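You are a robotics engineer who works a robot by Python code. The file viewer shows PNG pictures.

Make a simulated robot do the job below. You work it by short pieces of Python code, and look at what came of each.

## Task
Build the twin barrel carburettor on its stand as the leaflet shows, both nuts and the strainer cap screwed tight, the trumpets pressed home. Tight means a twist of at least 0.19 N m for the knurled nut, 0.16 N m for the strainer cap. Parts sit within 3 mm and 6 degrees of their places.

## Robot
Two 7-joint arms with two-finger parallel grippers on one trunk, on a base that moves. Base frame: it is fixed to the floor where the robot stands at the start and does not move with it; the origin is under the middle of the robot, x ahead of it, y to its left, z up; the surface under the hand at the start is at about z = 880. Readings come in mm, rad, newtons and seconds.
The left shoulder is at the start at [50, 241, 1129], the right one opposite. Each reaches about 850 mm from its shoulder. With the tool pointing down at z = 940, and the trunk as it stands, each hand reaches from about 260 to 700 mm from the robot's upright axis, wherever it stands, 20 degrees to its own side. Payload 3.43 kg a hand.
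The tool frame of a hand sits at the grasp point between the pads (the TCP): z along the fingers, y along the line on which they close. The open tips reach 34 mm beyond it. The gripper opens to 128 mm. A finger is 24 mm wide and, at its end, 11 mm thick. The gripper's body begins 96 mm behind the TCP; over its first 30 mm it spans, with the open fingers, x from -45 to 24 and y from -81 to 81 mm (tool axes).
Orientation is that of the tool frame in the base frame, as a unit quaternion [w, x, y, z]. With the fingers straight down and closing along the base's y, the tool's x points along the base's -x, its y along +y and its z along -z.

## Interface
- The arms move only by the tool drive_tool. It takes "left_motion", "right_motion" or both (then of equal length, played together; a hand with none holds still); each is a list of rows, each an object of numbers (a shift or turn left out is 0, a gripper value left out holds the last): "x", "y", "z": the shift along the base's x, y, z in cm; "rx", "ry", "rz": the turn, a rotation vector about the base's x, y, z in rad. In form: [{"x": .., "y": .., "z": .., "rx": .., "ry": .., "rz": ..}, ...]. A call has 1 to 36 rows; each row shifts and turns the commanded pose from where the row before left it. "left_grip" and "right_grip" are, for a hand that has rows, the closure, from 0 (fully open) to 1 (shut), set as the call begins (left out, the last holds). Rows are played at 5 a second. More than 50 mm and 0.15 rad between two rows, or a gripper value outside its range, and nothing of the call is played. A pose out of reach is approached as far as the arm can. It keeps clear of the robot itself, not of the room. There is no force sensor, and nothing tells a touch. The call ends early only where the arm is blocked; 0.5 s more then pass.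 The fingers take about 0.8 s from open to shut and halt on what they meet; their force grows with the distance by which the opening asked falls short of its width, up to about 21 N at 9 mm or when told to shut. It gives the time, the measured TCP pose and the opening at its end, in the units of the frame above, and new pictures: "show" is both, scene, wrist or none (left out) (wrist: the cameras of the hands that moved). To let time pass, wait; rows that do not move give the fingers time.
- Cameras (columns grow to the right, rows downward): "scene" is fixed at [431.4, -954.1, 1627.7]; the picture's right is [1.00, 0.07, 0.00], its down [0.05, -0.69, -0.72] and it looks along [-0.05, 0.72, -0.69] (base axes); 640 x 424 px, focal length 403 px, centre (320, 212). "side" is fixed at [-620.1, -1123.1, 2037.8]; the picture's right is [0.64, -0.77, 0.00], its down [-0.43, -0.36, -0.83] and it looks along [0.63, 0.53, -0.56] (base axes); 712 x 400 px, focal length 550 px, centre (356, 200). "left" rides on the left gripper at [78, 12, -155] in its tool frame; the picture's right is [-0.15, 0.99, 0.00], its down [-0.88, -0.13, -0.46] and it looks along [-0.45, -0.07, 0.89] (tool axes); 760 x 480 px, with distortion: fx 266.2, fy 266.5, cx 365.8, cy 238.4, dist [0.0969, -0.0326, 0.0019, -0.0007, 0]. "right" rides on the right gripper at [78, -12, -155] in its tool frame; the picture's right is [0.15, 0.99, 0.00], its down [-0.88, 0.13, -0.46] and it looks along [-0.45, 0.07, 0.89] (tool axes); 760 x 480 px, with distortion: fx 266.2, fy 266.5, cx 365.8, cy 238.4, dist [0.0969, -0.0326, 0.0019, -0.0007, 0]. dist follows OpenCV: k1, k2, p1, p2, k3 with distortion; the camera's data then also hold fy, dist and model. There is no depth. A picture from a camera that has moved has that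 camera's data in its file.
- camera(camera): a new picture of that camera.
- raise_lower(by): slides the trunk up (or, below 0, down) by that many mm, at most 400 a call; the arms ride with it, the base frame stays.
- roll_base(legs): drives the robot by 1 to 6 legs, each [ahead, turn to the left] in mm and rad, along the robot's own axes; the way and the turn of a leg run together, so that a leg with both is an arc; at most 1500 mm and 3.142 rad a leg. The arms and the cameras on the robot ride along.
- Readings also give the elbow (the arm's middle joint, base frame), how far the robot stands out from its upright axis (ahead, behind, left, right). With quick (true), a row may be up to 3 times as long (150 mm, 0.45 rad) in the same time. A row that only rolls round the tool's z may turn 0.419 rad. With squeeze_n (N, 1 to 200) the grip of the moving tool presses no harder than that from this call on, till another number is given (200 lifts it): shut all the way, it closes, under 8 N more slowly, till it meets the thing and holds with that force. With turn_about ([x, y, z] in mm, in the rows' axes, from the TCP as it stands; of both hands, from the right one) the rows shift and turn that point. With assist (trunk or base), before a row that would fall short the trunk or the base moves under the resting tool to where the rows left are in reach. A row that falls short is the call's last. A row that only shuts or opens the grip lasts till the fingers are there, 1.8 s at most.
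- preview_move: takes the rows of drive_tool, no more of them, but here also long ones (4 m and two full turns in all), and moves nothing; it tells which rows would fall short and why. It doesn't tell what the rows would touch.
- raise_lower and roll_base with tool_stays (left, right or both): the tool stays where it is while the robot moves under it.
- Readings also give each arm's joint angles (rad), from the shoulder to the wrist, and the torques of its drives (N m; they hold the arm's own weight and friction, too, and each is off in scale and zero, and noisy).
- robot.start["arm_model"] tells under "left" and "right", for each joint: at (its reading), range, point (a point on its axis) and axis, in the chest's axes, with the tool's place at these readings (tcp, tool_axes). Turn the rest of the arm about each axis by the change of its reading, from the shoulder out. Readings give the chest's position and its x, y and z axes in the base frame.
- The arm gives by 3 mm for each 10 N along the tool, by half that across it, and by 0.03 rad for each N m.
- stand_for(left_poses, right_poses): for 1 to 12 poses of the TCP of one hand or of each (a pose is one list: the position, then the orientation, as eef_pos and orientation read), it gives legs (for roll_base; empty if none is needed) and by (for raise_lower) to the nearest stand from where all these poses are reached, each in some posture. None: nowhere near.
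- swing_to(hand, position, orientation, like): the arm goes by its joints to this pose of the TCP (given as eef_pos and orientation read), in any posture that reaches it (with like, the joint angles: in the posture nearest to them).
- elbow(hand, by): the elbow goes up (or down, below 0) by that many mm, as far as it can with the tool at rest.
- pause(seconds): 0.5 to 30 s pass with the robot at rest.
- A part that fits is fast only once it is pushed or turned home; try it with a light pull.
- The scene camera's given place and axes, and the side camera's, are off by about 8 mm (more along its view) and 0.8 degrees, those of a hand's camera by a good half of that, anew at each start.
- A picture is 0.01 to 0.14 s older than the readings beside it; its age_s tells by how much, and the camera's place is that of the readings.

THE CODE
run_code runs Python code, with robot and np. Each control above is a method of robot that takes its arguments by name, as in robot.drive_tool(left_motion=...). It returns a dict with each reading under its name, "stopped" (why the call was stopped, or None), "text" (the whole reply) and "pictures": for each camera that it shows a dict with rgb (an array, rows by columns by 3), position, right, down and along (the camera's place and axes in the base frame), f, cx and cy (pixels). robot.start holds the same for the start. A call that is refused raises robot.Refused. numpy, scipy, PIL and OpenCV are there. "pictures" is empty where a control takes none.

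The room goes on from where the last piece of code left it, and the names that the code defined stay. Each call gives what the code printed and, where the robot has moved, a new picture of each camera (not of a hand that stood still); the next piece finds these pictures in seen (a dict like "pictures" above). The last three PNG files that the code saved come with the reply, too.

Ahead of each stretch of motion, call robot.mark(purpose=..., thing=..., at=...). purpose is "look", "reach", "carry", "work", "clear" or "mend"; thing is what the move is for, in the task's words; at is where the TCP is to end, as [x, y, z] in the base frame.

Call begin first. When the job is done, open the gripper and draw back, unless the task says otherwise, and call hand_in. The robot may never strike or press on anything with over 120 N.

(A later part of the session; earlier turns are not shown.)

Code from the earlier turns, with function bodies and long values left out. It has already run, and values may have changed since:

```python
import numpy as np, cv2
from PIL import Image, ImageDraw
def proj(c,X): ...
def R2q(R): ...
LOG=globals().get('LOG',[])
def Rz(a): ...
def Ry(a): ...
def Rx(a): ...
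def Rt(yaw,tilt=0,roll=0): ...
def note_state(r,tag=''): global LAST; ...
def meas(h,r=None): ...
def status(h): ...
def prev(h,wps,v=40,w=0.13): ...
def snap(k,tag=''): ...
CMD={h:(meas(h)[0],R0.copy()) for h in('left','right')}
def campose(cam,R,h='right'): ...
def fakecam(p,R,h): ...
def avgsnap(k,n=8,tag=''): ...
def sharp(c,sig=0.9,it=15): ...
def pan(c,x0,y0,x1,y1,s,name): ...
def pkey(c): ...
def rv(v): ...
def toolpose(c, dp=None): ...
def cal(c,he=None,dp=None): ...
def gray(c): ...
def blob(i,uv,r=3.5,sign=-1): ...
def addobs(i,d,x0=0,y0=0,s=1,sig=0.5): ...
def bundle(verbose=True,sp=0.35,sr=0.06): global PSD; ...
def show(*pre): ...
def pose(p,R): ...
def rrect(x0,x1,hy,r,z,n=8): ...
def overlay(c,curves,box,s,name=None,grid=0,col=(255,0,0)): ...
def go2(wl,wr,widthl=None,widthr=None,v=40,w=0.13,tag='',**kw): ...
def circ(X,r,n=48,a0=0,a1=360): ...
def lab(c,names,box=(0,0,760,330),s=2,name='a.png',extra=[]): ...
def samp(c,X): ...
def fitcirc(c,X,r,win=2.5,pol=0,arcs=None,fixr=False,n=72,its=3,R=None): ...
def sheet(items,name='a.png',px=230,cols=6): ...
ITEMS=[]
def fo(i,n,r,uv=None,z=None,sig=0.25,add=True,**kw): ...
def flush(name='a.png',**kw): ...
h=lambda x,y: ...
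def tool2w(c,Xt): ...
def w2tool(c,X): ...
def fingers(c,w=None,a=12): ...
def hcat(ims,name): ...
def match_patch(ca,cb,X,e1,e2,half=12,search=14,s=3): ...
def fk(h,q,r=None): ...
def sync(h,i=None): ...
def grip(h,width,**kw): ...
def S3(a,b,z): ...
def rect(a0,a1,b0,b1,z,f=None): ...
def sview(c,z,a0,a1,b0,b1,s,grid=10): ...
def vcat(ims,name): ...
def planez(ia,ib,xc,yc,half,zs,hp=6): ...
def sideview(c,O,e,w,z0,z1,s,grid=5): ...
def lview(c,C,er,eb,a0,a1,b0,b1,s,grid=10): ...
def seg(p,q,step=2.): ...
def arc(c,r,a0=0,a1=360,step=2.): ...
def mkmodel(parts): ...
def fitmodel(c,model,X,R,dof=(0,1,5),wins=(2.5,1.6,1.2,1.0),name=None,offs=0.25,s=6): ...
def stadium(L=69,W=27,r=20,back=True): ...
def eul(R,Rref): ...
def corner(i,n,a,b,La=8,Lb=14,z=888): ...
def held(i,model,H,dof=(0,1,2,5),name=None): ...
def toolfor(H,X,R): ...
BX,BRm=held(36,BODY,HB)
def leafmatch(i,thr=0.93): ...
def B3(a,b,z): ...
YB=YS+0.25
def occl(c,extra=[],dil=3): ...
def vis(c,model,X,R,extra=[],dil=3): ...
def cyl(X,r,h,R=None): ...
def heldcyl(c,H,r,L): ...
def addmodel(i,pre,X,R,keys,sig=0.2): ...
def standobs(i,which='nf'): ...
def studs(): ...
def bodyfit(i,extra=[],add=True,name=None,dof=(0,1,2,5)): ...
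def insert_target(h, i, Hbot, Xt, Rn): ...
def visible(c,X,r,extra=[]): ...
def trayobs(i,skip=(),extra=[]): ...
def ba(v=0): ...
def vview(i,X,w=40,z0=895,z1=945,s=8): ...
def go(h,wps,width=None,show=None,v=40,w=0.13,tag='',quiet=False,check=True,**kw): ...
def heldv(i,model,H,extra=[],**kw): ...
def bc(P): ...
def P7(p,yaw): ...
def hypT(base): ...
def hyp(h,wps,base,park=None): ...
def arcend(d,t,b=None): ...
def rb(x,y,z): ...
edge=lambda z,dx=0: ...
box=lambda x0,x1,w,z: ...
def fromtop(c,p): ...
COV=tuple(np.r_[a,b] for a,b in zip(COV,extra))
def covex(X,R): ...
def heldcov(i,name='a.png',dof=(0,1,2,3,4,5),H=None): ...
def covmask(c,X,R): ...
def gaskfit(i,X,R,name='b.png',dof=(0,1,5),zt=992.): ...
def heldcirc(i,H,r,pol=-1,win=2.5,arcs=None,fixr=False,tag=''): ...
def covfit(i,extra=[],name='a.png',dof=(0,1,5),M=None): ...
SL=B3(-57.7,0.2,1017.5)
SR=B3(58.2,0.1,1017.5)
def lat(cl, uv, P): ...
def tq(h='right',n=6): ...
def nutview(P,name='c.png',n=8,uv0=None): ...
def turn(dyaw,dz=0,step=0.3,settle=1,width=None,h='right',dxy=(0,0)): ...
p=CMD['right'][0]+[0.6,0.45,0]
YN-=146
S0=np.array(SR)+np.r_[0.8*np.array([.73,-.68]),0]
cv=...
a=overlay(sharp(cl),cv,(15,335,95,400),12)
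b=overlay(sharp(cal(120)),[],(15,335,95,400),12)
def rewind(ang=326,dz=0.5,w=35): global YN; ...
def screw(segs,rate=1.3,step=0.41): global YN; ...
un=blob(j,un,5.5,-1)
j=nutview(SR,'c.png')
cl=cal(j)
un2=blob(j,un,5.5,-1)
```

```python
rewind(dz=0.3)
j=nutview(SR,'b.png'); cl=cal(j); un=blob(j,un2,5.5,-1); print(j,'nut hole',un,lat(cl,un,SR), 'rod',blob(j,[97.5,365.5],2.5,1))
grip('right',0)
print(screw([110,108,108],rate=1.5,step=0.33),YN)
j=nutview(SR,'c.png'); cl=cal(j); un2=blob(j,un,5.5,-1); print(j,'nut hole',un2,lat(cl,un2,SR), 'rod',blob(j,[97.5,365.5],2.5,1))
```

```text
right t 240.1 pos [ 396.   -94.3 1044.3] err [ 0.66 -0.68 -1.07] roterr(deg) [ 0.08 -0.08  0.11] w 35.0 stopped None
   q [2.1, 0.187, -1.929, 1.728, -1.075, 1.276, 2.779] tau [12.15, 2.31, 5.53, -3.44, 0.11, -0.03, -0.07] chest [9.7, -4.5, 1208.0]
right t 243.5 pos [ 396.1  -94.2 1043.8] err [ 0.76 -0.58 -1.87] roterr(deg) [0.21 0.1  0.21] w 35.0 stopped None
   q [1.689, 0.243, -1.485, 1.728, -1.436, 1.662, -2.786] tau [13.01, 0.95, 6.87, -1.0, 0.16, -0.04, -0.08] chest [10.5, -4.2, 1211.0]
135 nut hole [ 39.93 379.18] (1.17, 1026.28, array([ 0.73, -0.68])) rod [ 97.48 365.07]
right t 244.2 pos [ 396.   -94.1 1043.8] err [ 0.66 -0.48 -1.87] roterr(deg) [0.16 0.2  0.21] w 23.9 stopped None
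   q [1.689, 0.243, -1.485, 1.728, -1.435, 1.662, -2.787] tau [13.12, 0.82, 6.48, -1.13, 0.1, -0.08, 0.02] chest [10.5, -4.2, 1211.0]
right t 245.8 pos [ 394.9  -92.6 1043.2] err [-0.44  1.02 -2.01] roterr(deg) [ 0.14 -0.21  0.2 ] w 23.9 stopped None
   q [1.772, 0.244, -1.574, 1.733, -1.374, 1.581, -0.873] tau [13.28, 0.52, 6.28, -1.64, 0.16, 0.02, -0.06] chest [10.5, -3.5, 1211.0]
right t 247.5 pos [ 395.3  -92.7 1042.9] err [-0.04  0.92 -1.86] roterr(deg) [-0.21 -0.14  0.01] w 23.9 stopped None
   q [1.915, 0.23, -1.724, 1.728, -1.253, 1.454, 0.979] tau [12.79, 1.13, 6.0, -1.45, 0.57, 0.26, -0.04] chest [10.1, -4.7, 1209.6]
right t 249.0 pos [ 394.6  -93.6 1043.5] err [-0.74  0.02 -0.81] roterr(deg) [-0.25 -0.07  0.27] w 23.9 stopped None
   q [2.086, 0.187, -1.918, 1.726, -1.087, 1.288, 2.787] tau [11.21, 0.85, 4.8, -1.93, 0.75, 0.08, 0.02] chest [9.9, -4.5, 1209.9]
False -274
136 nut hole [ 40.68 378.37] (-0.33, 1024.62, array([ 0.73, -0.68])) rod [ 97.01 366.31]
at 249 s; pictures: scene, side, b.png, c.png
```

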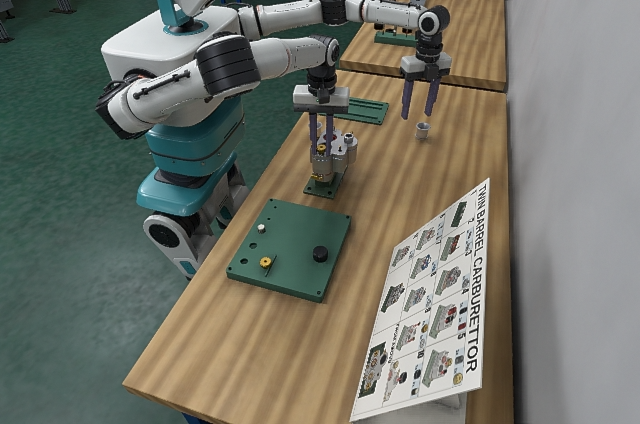

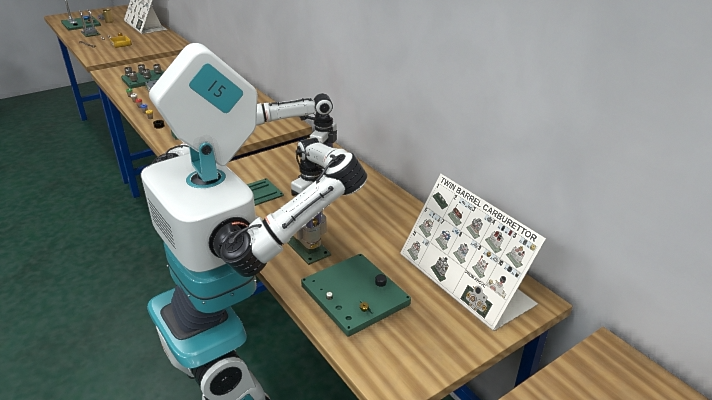

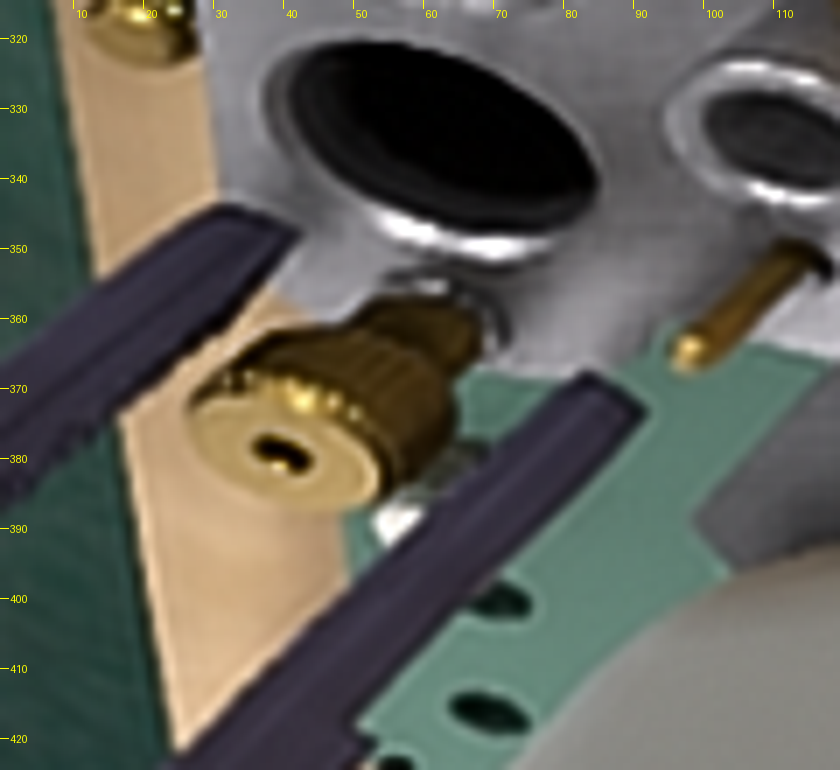

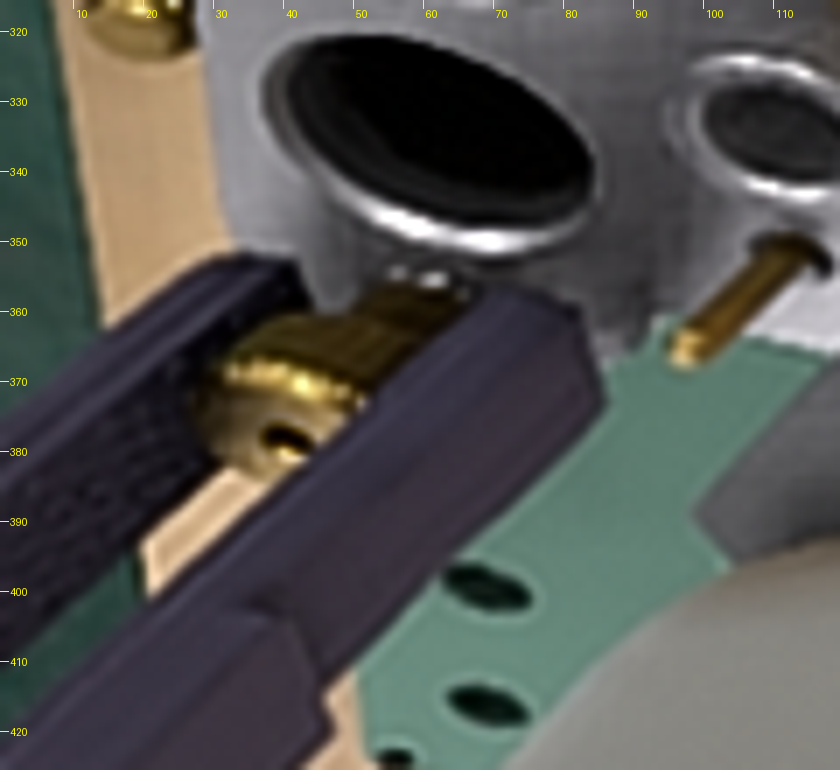

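```python
rewind(dz=1.5)
j=nutview(SR,'b.png'); cl=cal(j); un=blob(j,un2,5.5,-1); print(j,'nut hole',un,lat(cl,un,SR), 'rod',blob(j,[97.5,365.5],2.5,1))
grip('right',0)
print(screw([80,82,82,82],rate=1.3,step=0.3),YN)
j=nutview(SR,'c.png'); cl=cal(j); un2=blob(j,un,5.5,-1); print(j,'nut hole',un2,lat(cl,un2,SR), 'rod',blob(j,[97.5,365.5],2.5,1))
```

```text
right t 249.9 pos [ 393.5  -93.5 1042.4] err [-1.84  0.12 -1.91] roterr(deg) [-0.16  0.01  0.11] w 35.3 stopped None
   q [2.086, 0.187, -1.918, 1.728, -1.089, 1.286, 2.789] tau [12.27, 1.83, 5.63, -3.5, 0.08, -0.02, -0.06] chest [9.8, -4.6, 1209.9]
right t 253.3 pos [ 394.5  -93.5 1043.4] err [-0.84  0.12 -2.41] roterr(deg) [0.16 0.2  0.31] w 35.3 stopped None
   q [1.691, 0.241, -1.484, 1.728, -1.435, 1.665, -2.786] tau [13.24, -0.13, 6.4, -1.63, 0.11, 0.03, -0.04] chest [10.2, -5.0, 1209.4]
137 nut hole [ 40.76 378.1 ] (-0.43, 1024.59, array([ 0.73, -0.68])) rod [ 97.31 365.12]
right t 254.0 pos [ 394.6  -93.5 1043.5] err [-0.74  0.12 -2.31] roterr(deg) [0.1  0.05 0.46] w 24.2 stopped None
   q [1.691, 0.241, -1.484, 1.728, -1.435, 1.665, -2.789] tau [12.99, 0.39, 6.41, -1.39, 0.21, -0.03, 0.01] chest [10.3, -4.8, 1209.4]
right t 255.4 pos [ 394.5  -93.  1043.2] err [-0.84  0.62 -2.32] roterr(deg) [ 0.11 -0.03  0.23] w 24.2 stopped None
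   q [1.745, 0.246, -1.546, 1.731, -1.391, 1.606, -1.396] tau [13.43, 1.95, 5.99, -1.74, -0.19, 0.38, 0.05] chest [9.7, -3.9, 1210.9]
right t 256.8 pos [ 395.8  -93.9 1042.7] err [ 0.46 -0.28 -2.53] roterr(deg) [ 0.32 -0.06  0.53] w 24.2 stopped None
   q [1.833, 0.244, -1.635, 1.73, -1.319, 1.527, 0.012] tau [13.72, 2.67, 5.74, -2.14, -0.14, 0.35, 0.12] chest [10.7, -3.8, 1208.1]
right t 258.3 pos [ 394.2  -92.6 1042.1] err [-1.14  1.02 -2.83] roterr(deg) [ 0.1  -0.13  0.18] w 24.2 stopped None
   q [1.937, 0.229, -1.752, 1.73, -1.23, 1.428, 1.419] tau [13.27, 2.42, 5.05, -2.85, -0.22, 0.61, 0.09] chest [10.7, -3.9, 1208.0]
right t 259.7 pos [ 392.2  -94.3 1042.2] err [-3.14 -0.68 -2.43] roterr(deg) [ 0.16 -0.01  0.51] w 24.2 stopped None
   q [2.079, 0.197, -1.909, 1.735, -1.1, 1.29, 2.787] tau [11.92, 2.25, 6.14, -3.4, 0.18, -0.43, 0.18] chest [10.6, -4.3, 1208.2]
False -274
138 nut hole [ 40.07 377.04] (0.44, 1024.06, array([ 0.73, -0.68])) rod [ 97.07 366.43]
at 260 s; pictures: scene, side, b.png, c.png
```

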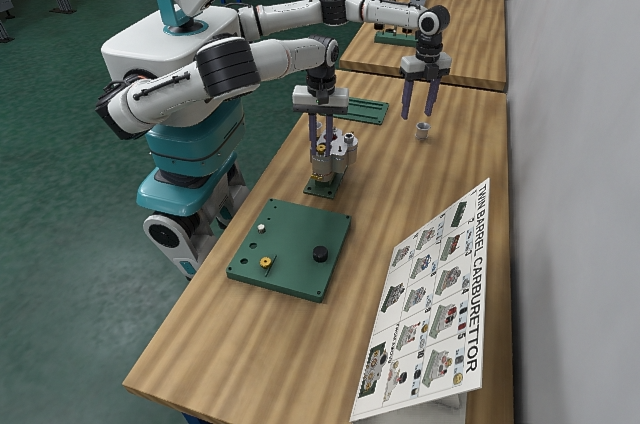

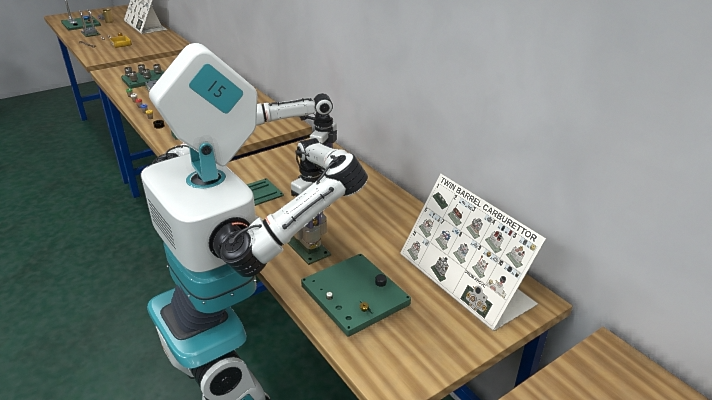

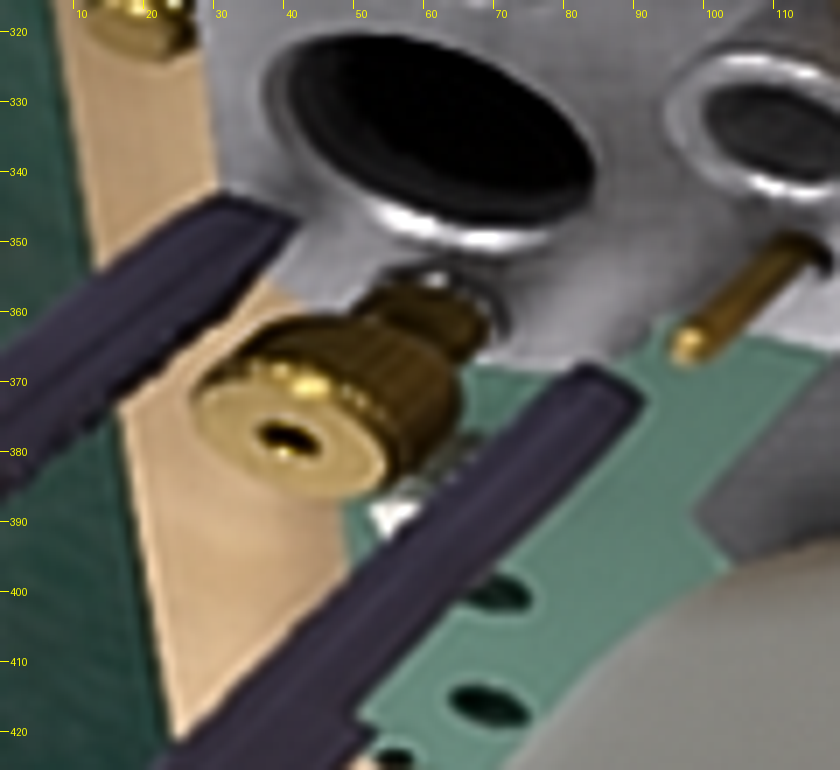

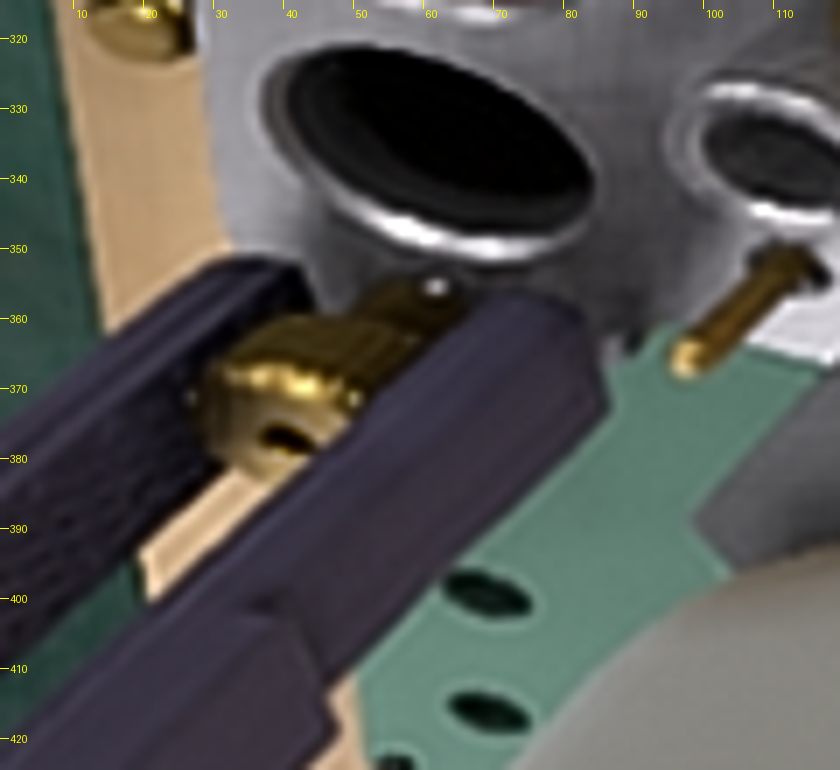

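```python
eL=avgsnap('left',10); j=eL['id']; eR_=avgsnap('right',8); print(j,eR_['id'])
box=(0,215,200,410)
hcat([overlay(sharp(LOG[k]),[],box,5,None,10) for k in(136,j)],'a.png')
Image.fromarray(sharp(eR_)['rgb'][110:320,220:460]).resize((1200,1050),Image.LANCZOS).save('b.png')
```

```text
139 140
at 260 s; pictures: a.png, b.png
```

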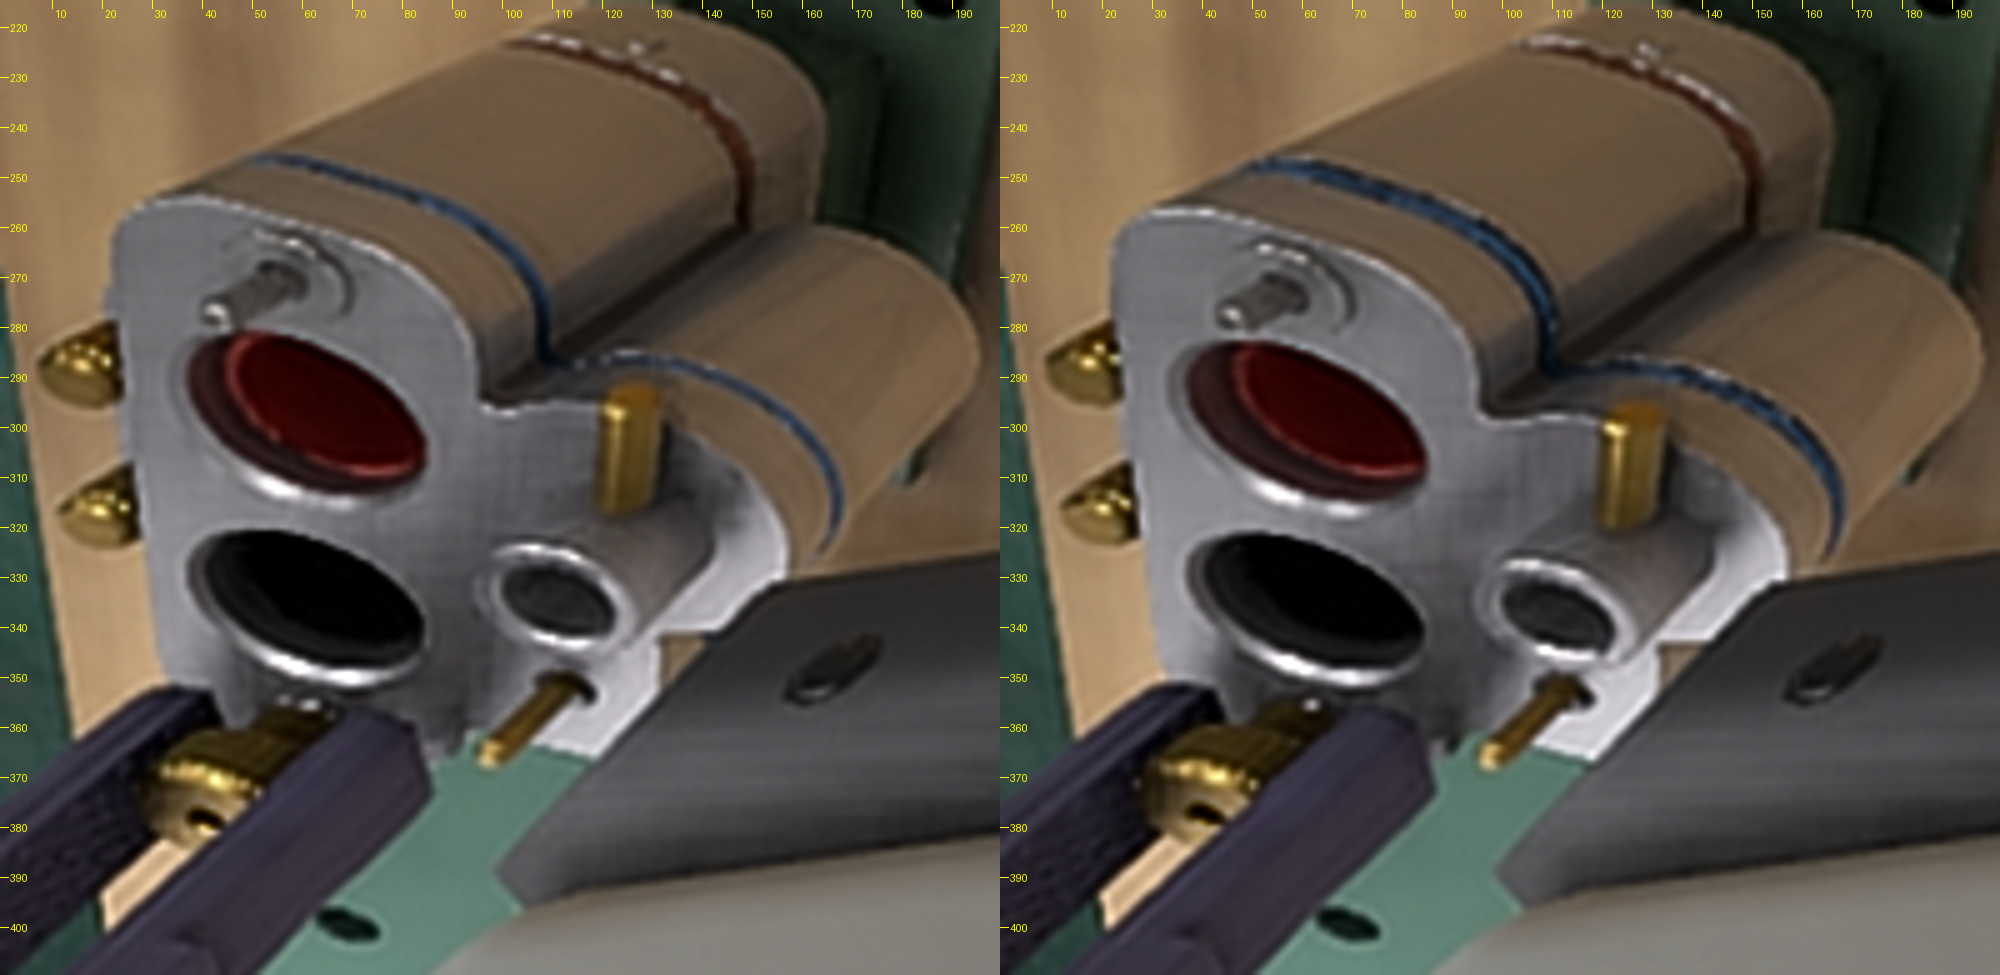

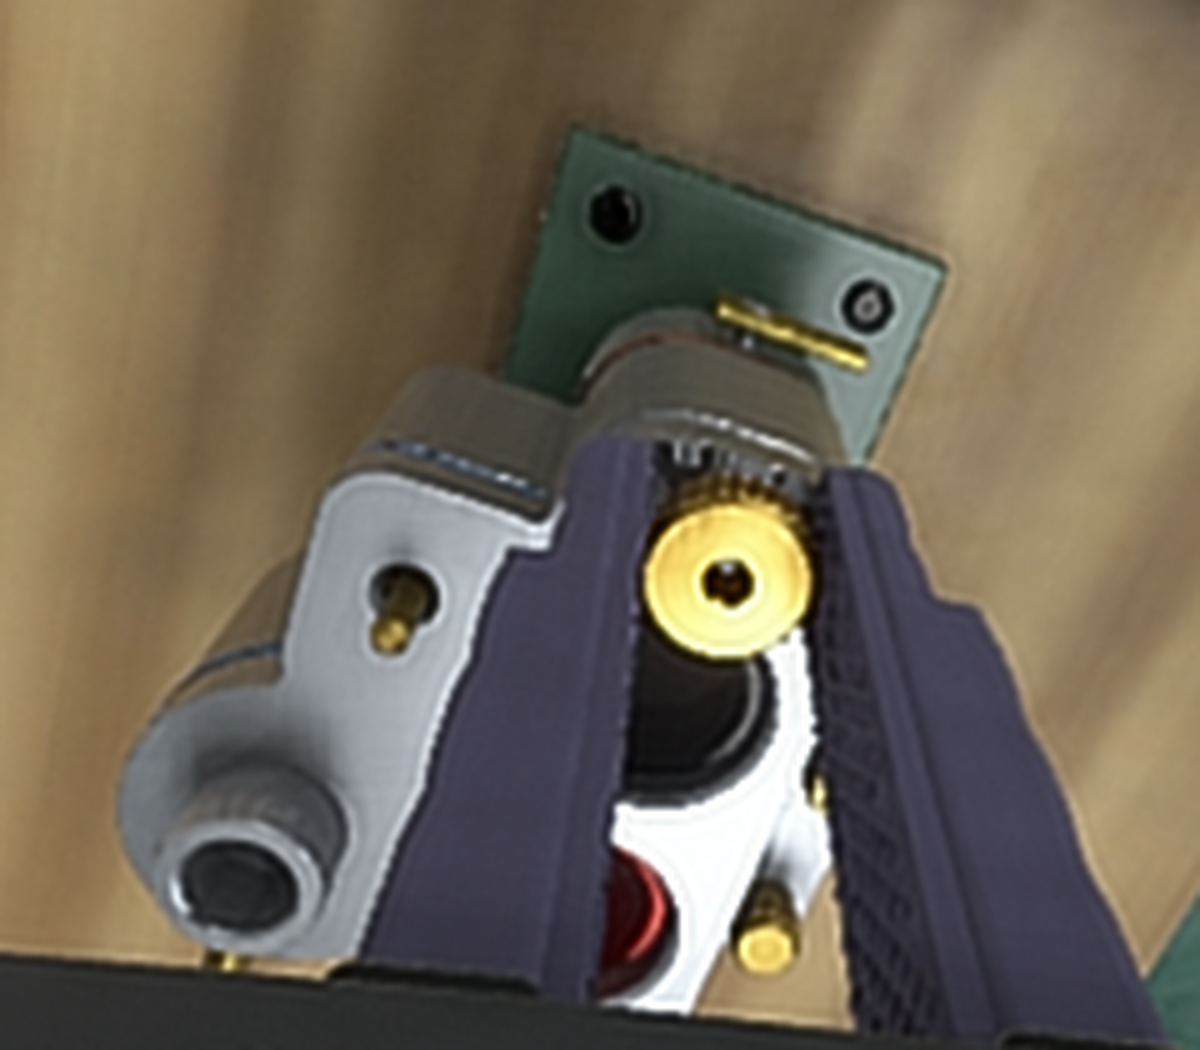

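```python
full=mkmodel([(arc((-24,0),19.3,200,340),0,1),(arc((24,0),19.3,200,340),0,1)])
def covL(i,name=None):
    c=cal(i); X0=np.array([BX[0],BX[1],1004.6]); R0c=Rz(YB)
    M=tuple(a[COV[2]==0] for a in COV)
    P=M[0]; keep=((P[:,1]<-15)&(P[:,0]<45))|(P[:,0]<-45)|((P[:,1]>50)&(P[:,0]<-25))
    M=tuple(np.r_[a[keep],b] for a,b in zip(M,mkmodel([(arc((-24,0),18.6,60,200),-0.7,1),(arc((24,0),18.6,60,200),-0.7,1),(arc((-19.7,54.3),8.9,60,200,1),19,2)])))
    X,R=fitmodel(c,vis(c,M,X0,R0c,[covex(X0,R0c)[1]],1),X0,R0c,dof=(0,1,2,3,4,5),name=name,wins=(3.5,2.5,1.6,1.2)); print(i,bc(X),eul(R,Rz(YB)),'L',bc(X+R@[-58,0,0]),'R',bc(X+R@[58,0,0])); return X,R
covL(115); covL(136); covL(139,'a.png')
for k in(136,139):
    u=blob(k,[43,277.5] if k==136 else [46,277.5],2.3,1); print(k,u,lat(cal(k),u,SL))
```

```text
fit med 0.11 px, ok 164/164, off [0.23 0.22 0.8 ]
115 [   2.55   -1.88 1003.43] [-1.    0.46  1.29] L [ -55.42   -3.45 1002.34] R [  60.52   -0.32 1004.53]
   fit med 0.16 px, ok 163/163, off [0.41 0.14 1.39]
136 [   4.68   -2.9  1000.97] [-1.4   0.32  1.4 ] L [-53.28  -4.57 999.52] R [  62.63   -1.22 1002.43]
   fit med 0.14 px, ok 163/163, off [0.19 0.13 0.86]
139 [   3.97    0.74 1003.24] [ 0.15 -0.05 -0.22] L [ -54.03    0.7  1003.41] R [  61.97    0.77 1003.08]
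136 [ 42.91 276.83] (-1.07, 1015.35, array([ 0.59, -0.81]))
139 [ 46.11 277.46] (2.47, 1014.2, array([ 0.59, -0.81]))
at 260 s; pictures: a.png
```

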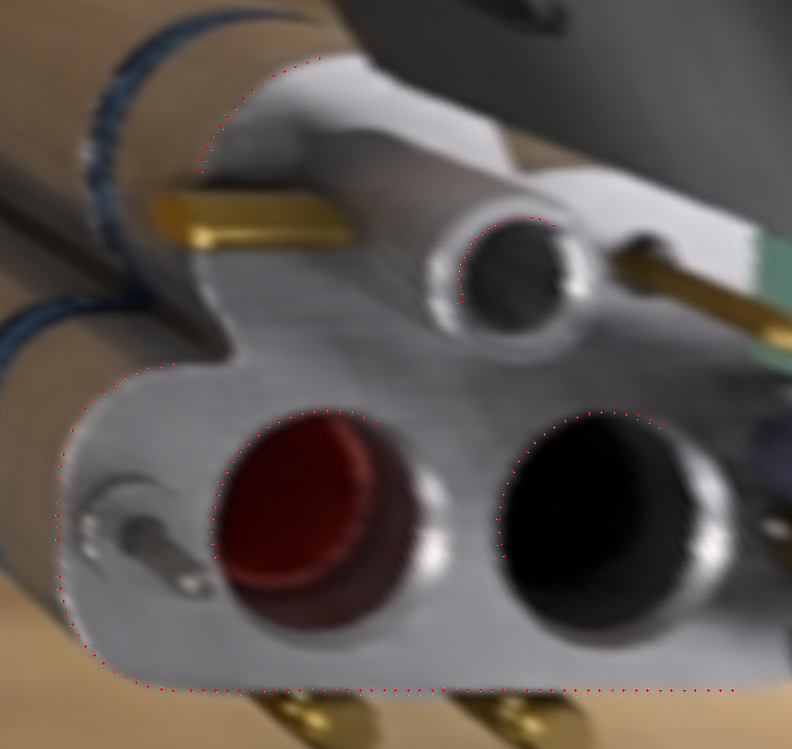

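```python
c1,c2=cal(121),cal(123)
hcat([overlay(sharp(c1),[],(90,165,200,230),8,None,10),overlay(sharp(cal(116)),[],(210,255,290,320),8,None,10)],'a.png')
robot.mark(purpose='clear',thing='knurled nut',at=[395.,-94.,1072.])
grip('right',40)
turn(70,28,step=0.41,settle=0); YN+=70
eL=avgsnap('left',10); j=eL['id']; overlay(sharp(eL),[],(0,215,200,410),5,'b.png',10); print(j)
u=blob(j,[45,277.5],2.3,1); print(u,lat(cal(j),u,SL))
```

```text
right t 260.4 pos [ 392.3  -94.1 1042.2] err [-3.04 -0.48 -2.43] roterr(deg) [ 0.16 -0.01  0.35] w 40.1 stopped None
   q [2.077, 0.197, -1.908, 1.737, -1.101, 1.29, 2.789] tau [12.44, 1.91, 5.56, -3.15, 0.09, -0.03, -0.01] chest [10.7, -4.1, 1208.2]
Traceback (most recent call last):
  File "code147", line 5, in <module>
    turn(70,28,step=0.41,settle=0); YN+=70
    ~~~~^^^^^^^^^^^^^^^^^^^^^^^^^^
  File "code137", line 6, in turn
    r=robot.drive_tool(**a); note_state(r); CMD[h]=(p+[dxy[0],dxy[1],dz],Rz(dyaw)@R); status(h)
Refused: row 1 steps farther than a row can; nothing moved
at 260 s; pictures: scene, right, side, a.png
```

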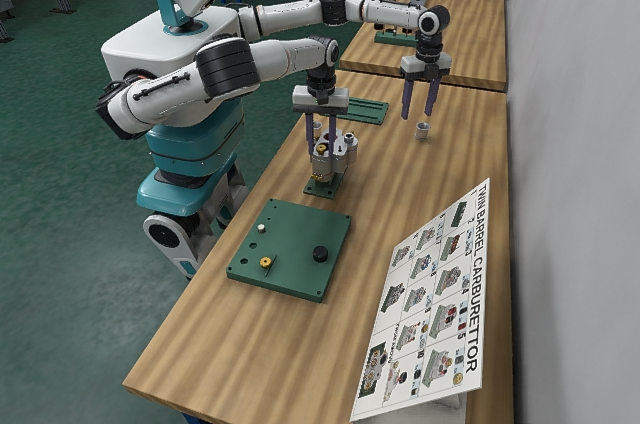

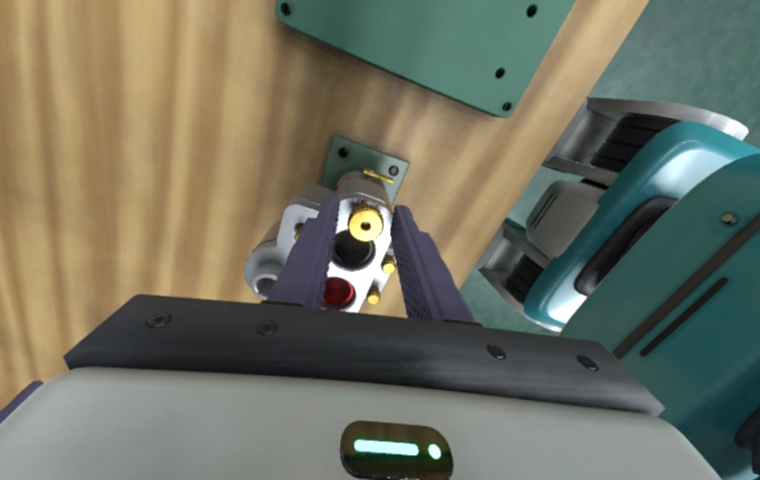

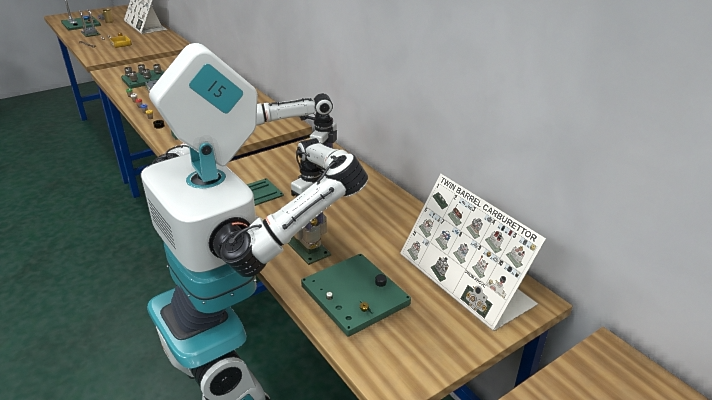

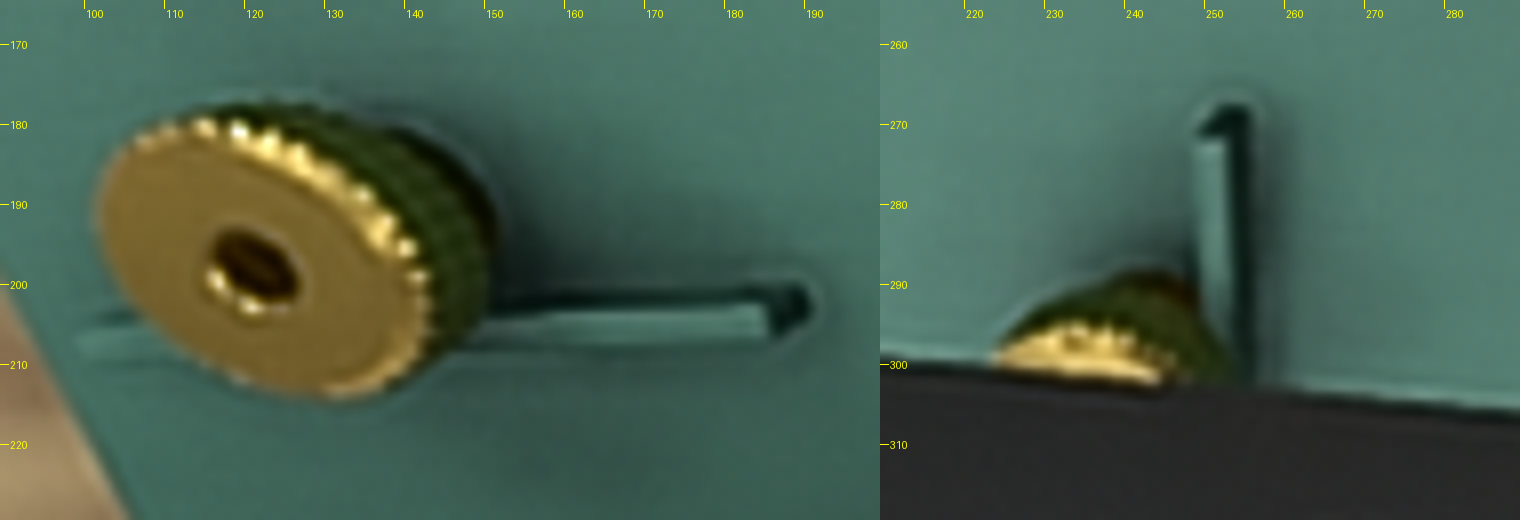

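```python
p=CMD['right'][0]
go('right',[(p+[0,0,28],Rt(-257),15)],w=0.149,quiet=True)
robot.mark(purpose='reach',thing='knurled nut',at=[284.3,-396.6,946.])
N2=np.array([284.3,-396.6,923.7]); Rn=Rt(-15)
go('right',[([372,-165,1075],Rt(-190),40),([335,-270,1045],Rt(-115),40),([295,-375,1000],Rt(-40),40),([N2[0],N2[1],975],Rn,20),([N2[0],N2[1],964],Rn,11),([N2[0],N2[1],964],Rn)],w=0.149)
e=avgsnap('right',8); i=e['id']; c=cal(i)
X2,r3,rms,E=fitcirc(c,N2,3.9,win=2.5,pol=1); print(i,X2,r3,w2tool(c,X2)); ITEMS.append((c,X2,r3,E,'i')); flush('a.png',px=300)
eL=avgsnap('left',10); j=eL['id']; overlay(sharp(eL),[],(0,215,200,410),5,'b.png',10); print(j)
u=blob(j,[45,277.5],2.3,1); print(u,lat(cal(j),u,SL))
```

```text
right t 267.8 pos [ 284.9 -396.3  961.2] err [ 0.6  0.3 -2.8] roterr(deg) [-0.13 -0.1   0.18] w 40.1 stopped None
   q [1.669, 1.312, -1.724, 2.19, -1.587, 1.51, -2.238] tau [7.77, -0.2, 5.69, -0.88, 0.0, -0.11, -0.08] chest [11.0, -3.0, 1209.8]
141 [ 284.81 -396.44  923.7 ] 3.5695851494110706 [[ 0.08 -0.63 37.49]]
142
[ 46.26 278.41] (3.01, 1014.52, array([ 0.59, -0.8 ]))
at 268 s; pictures: scene, right, side, a.png, b.png
```

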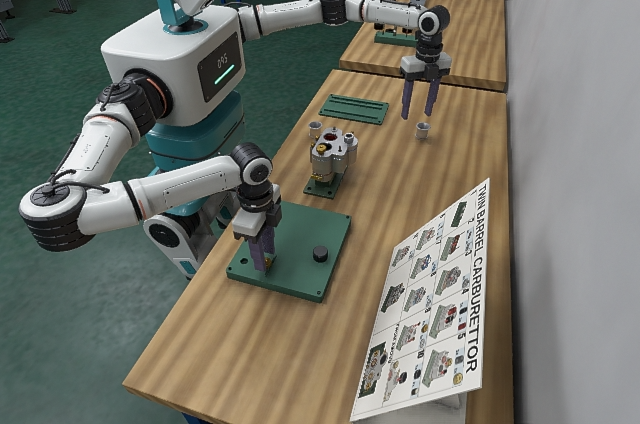

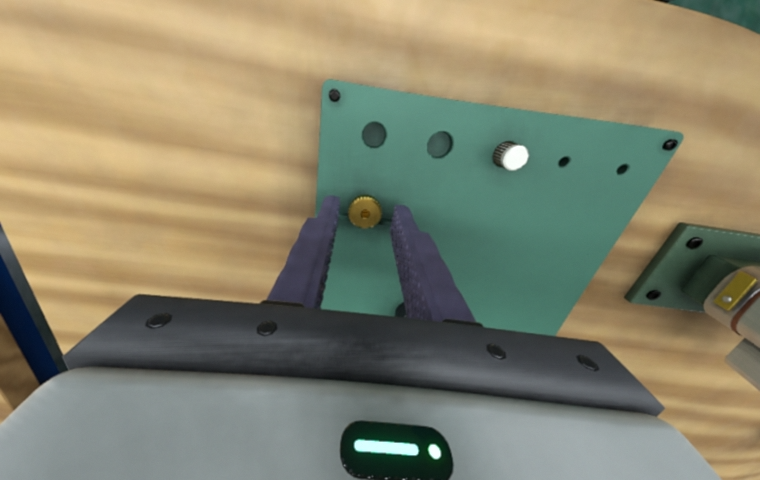

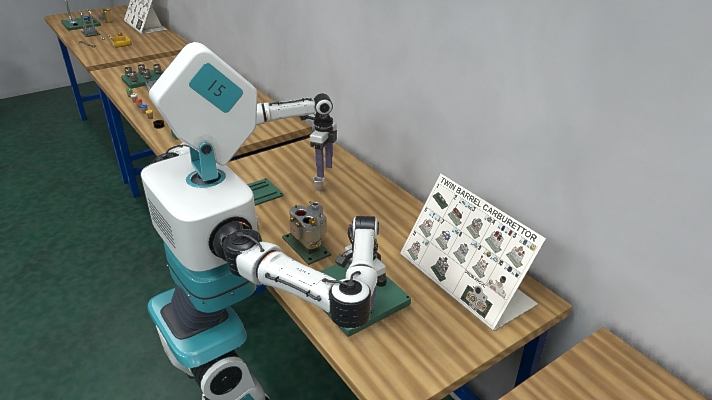

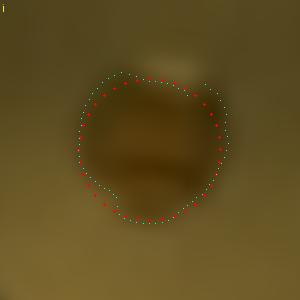

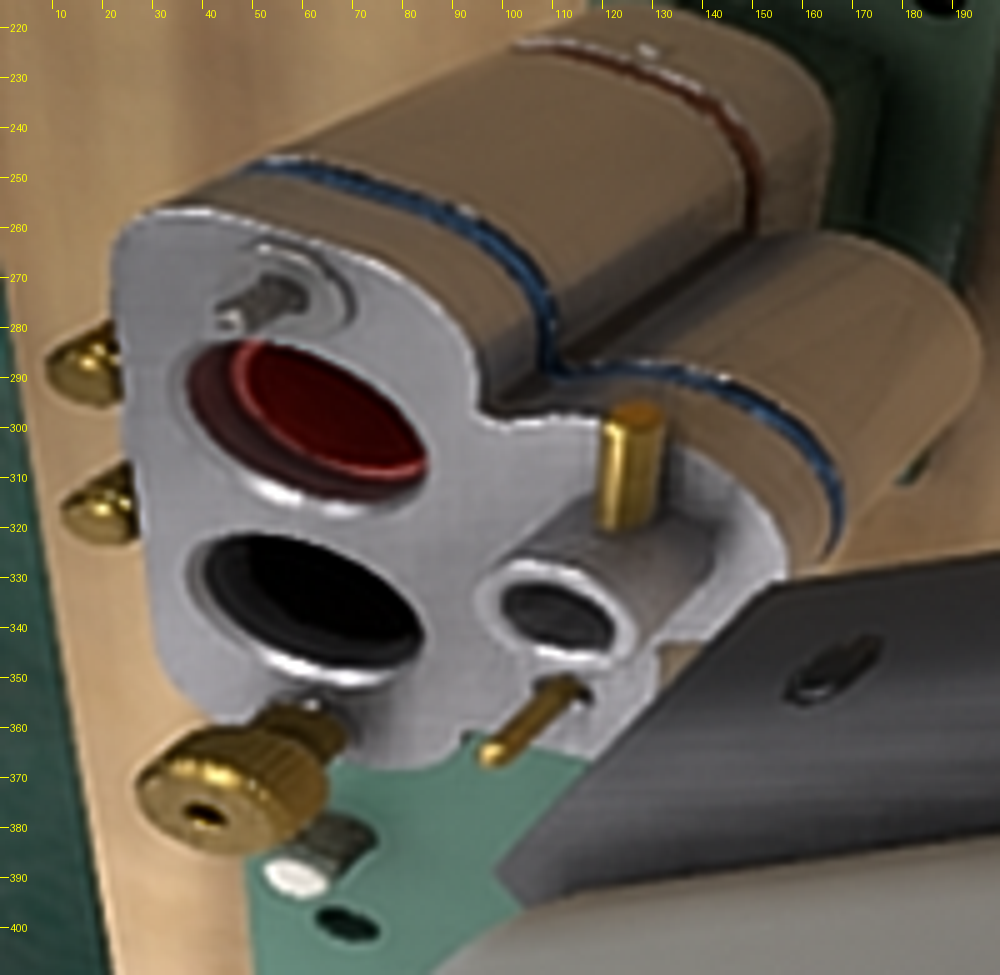

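```python
p=CMD['right'][0]+[-0.2,-0.4,-15.0]
go('right',[(p,None,8),(p,None)])
e=avgsnap('right',6); i=e['id']; c=cal(i)
X2,r3,rms,E=fitcirc(c,X2,3.6,win=2,pol=1); H=w2tool(c,X2)[0]; print(X2,r3,H)
if abs(H[0])>1.2 or abs(H[1])>2.0 or not 20.5<H[2]<24.5: raise RuntimeError('off')
grip('right',0)
robot.mark(purpose='carry',thing='knurled nut',at=[float(x) for x in B3(-58,3,1052)])
p=CMD['right'][0]
go('right',[(p+[0,0,8],None,8),(p+[0,0,36],None,28)])
e=avgsnap('right',10); i=e['id']; c=cal(i)
X_,HN=heldcirc(i,[H[0],0,H[2]],3.6,pol=1,win=2,tag='i'); flush('b.png',px=400)
```

```text
right t 268.5 pos [ 284.3 -396.9  948.8] err [ 0.2  0.1 -0.2] roterr(deg) [-0.13 -0.1   0.18] w 40.0 stopped None
   q [1.635, 1.312, -1.738, 2.183, -1.62, 1.475, -2.239] tau [6.81, -0.07, 4.72, -0.81, -0.17, -0.21, -0.06] chest [10.9, -3.0, 1209.8]
[ 284.54 -396.07  923.7 ] 3.3447796598055164 [ 0.02  0.56 25.11]
Traceback (most recent call last):
  File "code149", line 5, in <module>
    if abs(H[0])>1.2 or abs(H[1])>2.0 or not 20.5<H[2]<24.5: raise RuntimeError('off')
                                                             ^^^^^^^^^^^^^^^^^^^^^^^^^
RuntimeError: off
at 269 s; pictures: scene, right, side
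```

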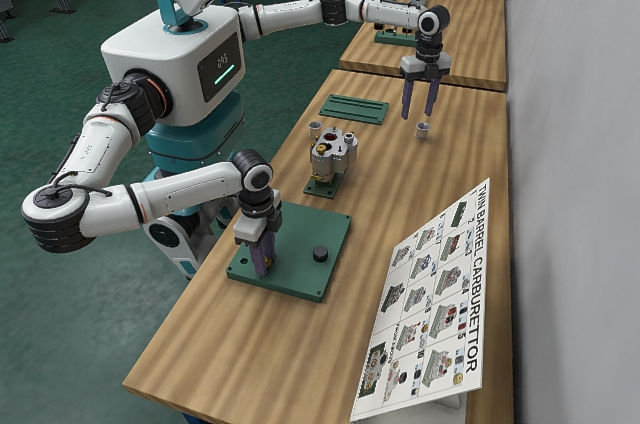

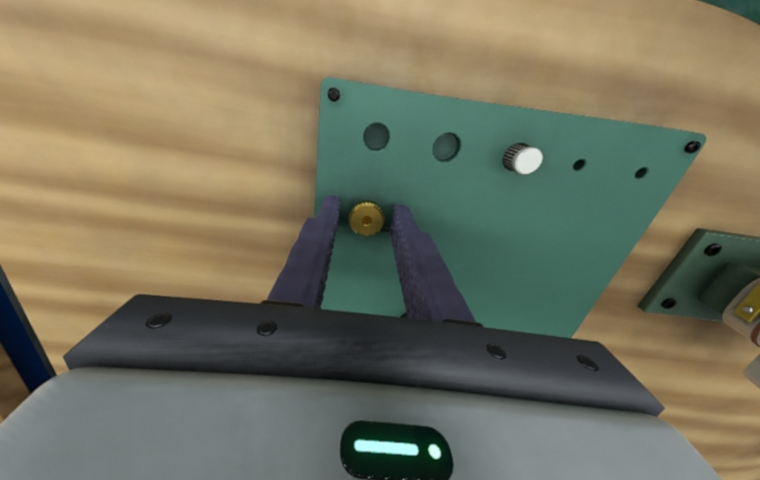

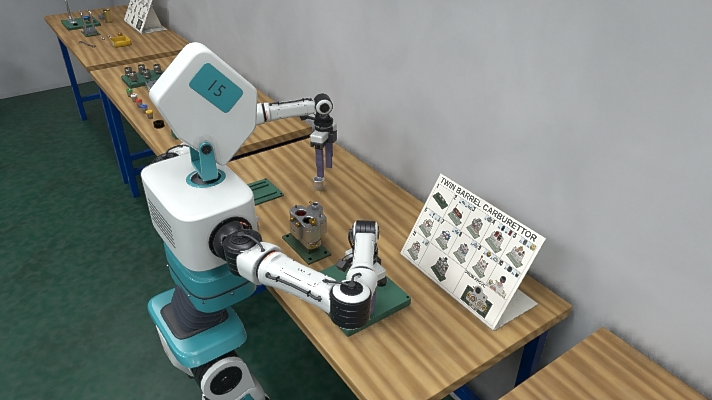

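```python
p=CMD['right'][0]+[0,0.3,-2.4]
go('right',[(p,None)]*4,width=0)
zt=meas('right')[0][2]-923.7
robot.mark(purpose='carry',thing='knurled nut',at=[float(x) for x in B3(-58,3,1052)])
go('right',[(p+[0,0,8],None,8),(p+[0,0,36],None,28)])
e=avgsnap('right',10); i=e['id']; c=cal(i)
X_,HN=heldcirc(i,[0,0,zt],3.4,pol=1,win=2,tag='i'); flush('b.png',px=400)
```

```text
right t 269.4 pos [ 284.1 -396.7  948.8] err [0.  0.  2.2] roterr(deg) [-0.16 -0.33  0.18] w 24.1 stopped None
   q [1.634, 1.312, -1.738, 2.185, -1.623, 1.473, -2.239] tau [5.58, -0.89, 3.48, -0.91, -0.04, -0.49, -0.03] chest [10.3, -3.8, 1210.4]
right t 270.3 pos [ 283.  -397.1  980.2] err [-1.1 -0.4 -2.4] roterr(deg) [-0.03 -0.23  0.18] w 24.1 stopped None
   q [1.686, 1.321, -1.679, 2.194, -1.548, 1.557, -2.243] tau [7.51, -1.25, 5.54, -0.92, 0.19, -0.01, -0.07] chest [10.6, -4.4, 1210.4]
  held i [-0.26  0.1  25.1 ] r 3.33 rms 0.19 world [ 283.34 -397.03  955.1 ] body [379.44 -30.01 955.1 ]
at 270 s; pictures: scene, right, side, b.png
```

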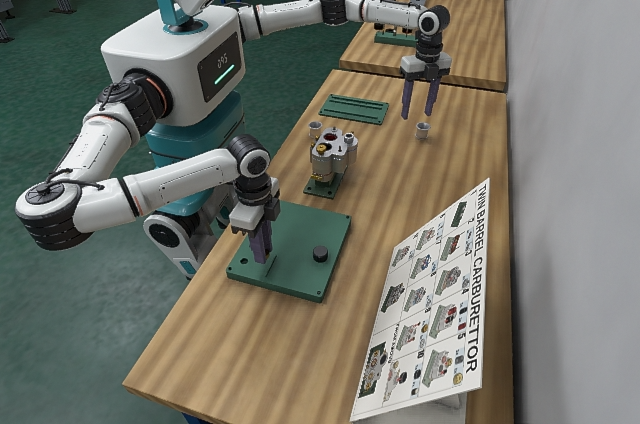

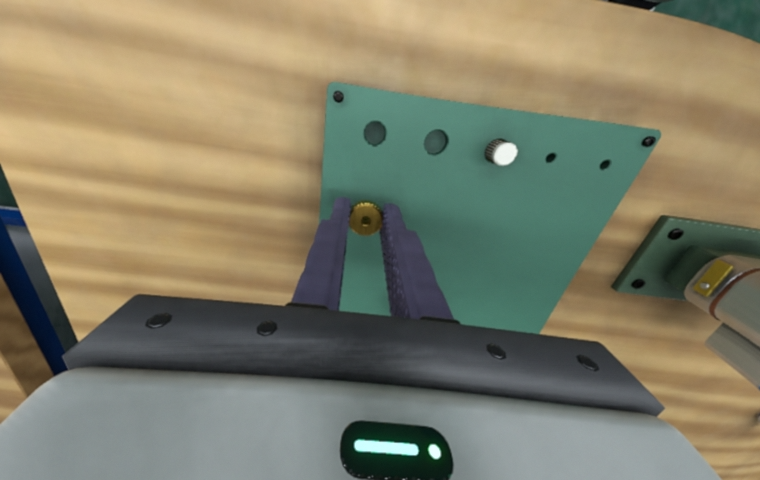

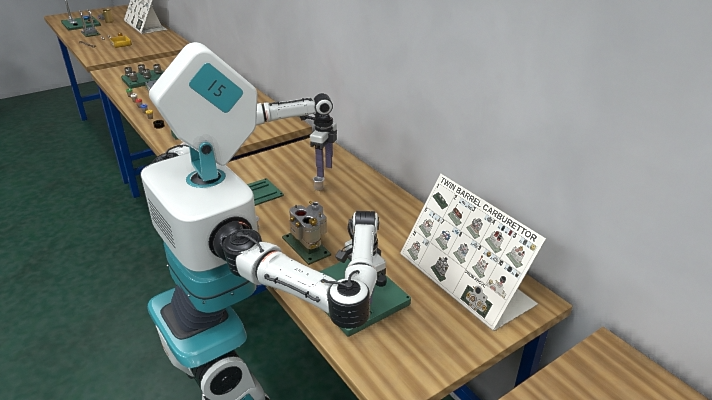

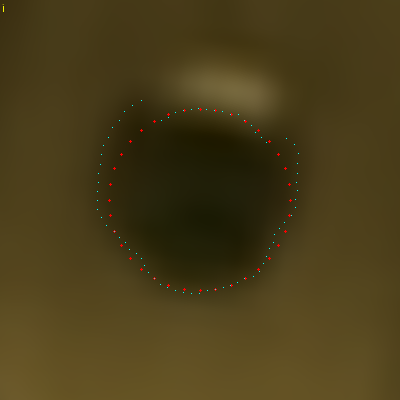

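```python
HN=np.array([-0.5,0.1,25.1])
go('right',[([320,-300,1045],Rt(-8),40),([370,-150,1084],Rt(5),40),([405,-35,1084],Rt(18),35),([405,-35,1084],Rt(18))])
e=avgsnap('right',10); i=e['id']; c=cal(i); print(i); iS=i
eL=avgsnap('left',10); jS=eL['id']
uv=proj(c,SL)[0]; x0,y0=int(uv[0])-150,int(uv[1])-90
overlay(sharp(c),[SL[None]],(x0,y0,x0+220,y0+190),6,'a.png',10)
X,R=covfit(i,[heldcyl(c,HN,13.5,18),cyl(B3(58,0,1025),13.5,19)],dof=(0,1,2,3,4,5),name='b.png'); print(bc(X+R@[-58,0,0]),bc(X+R@[58,0,0]))
```

```text
right t 273.4 pos [ 406.3  -37.  1081.3] err [ 1.3 -2.  -2.7] roterr(deg) [-0.08 -0.24  0.3 ] w 24.1 stopped None
   q [1.854, 0.052, -1.536, 1.529, -1.295, 1.63, -2.199] tau [12.9, 2.07, 6.7, -1.96, 0.13, -0.11, 0.01] chest [10.8, -5.9, 1208.4]
145
   fit med 0.07 px, ok 111/111, off [ 0.04 -0.91]
  cover [   0.45    1.23 1002.5 ] [ 2.35 -2.36 -1.15]
[ -57.47    2.1  1005.42] [ 58.37   0.37 999.58]
at 273 s; pictures: scene, right, side, a.png, b.png
```

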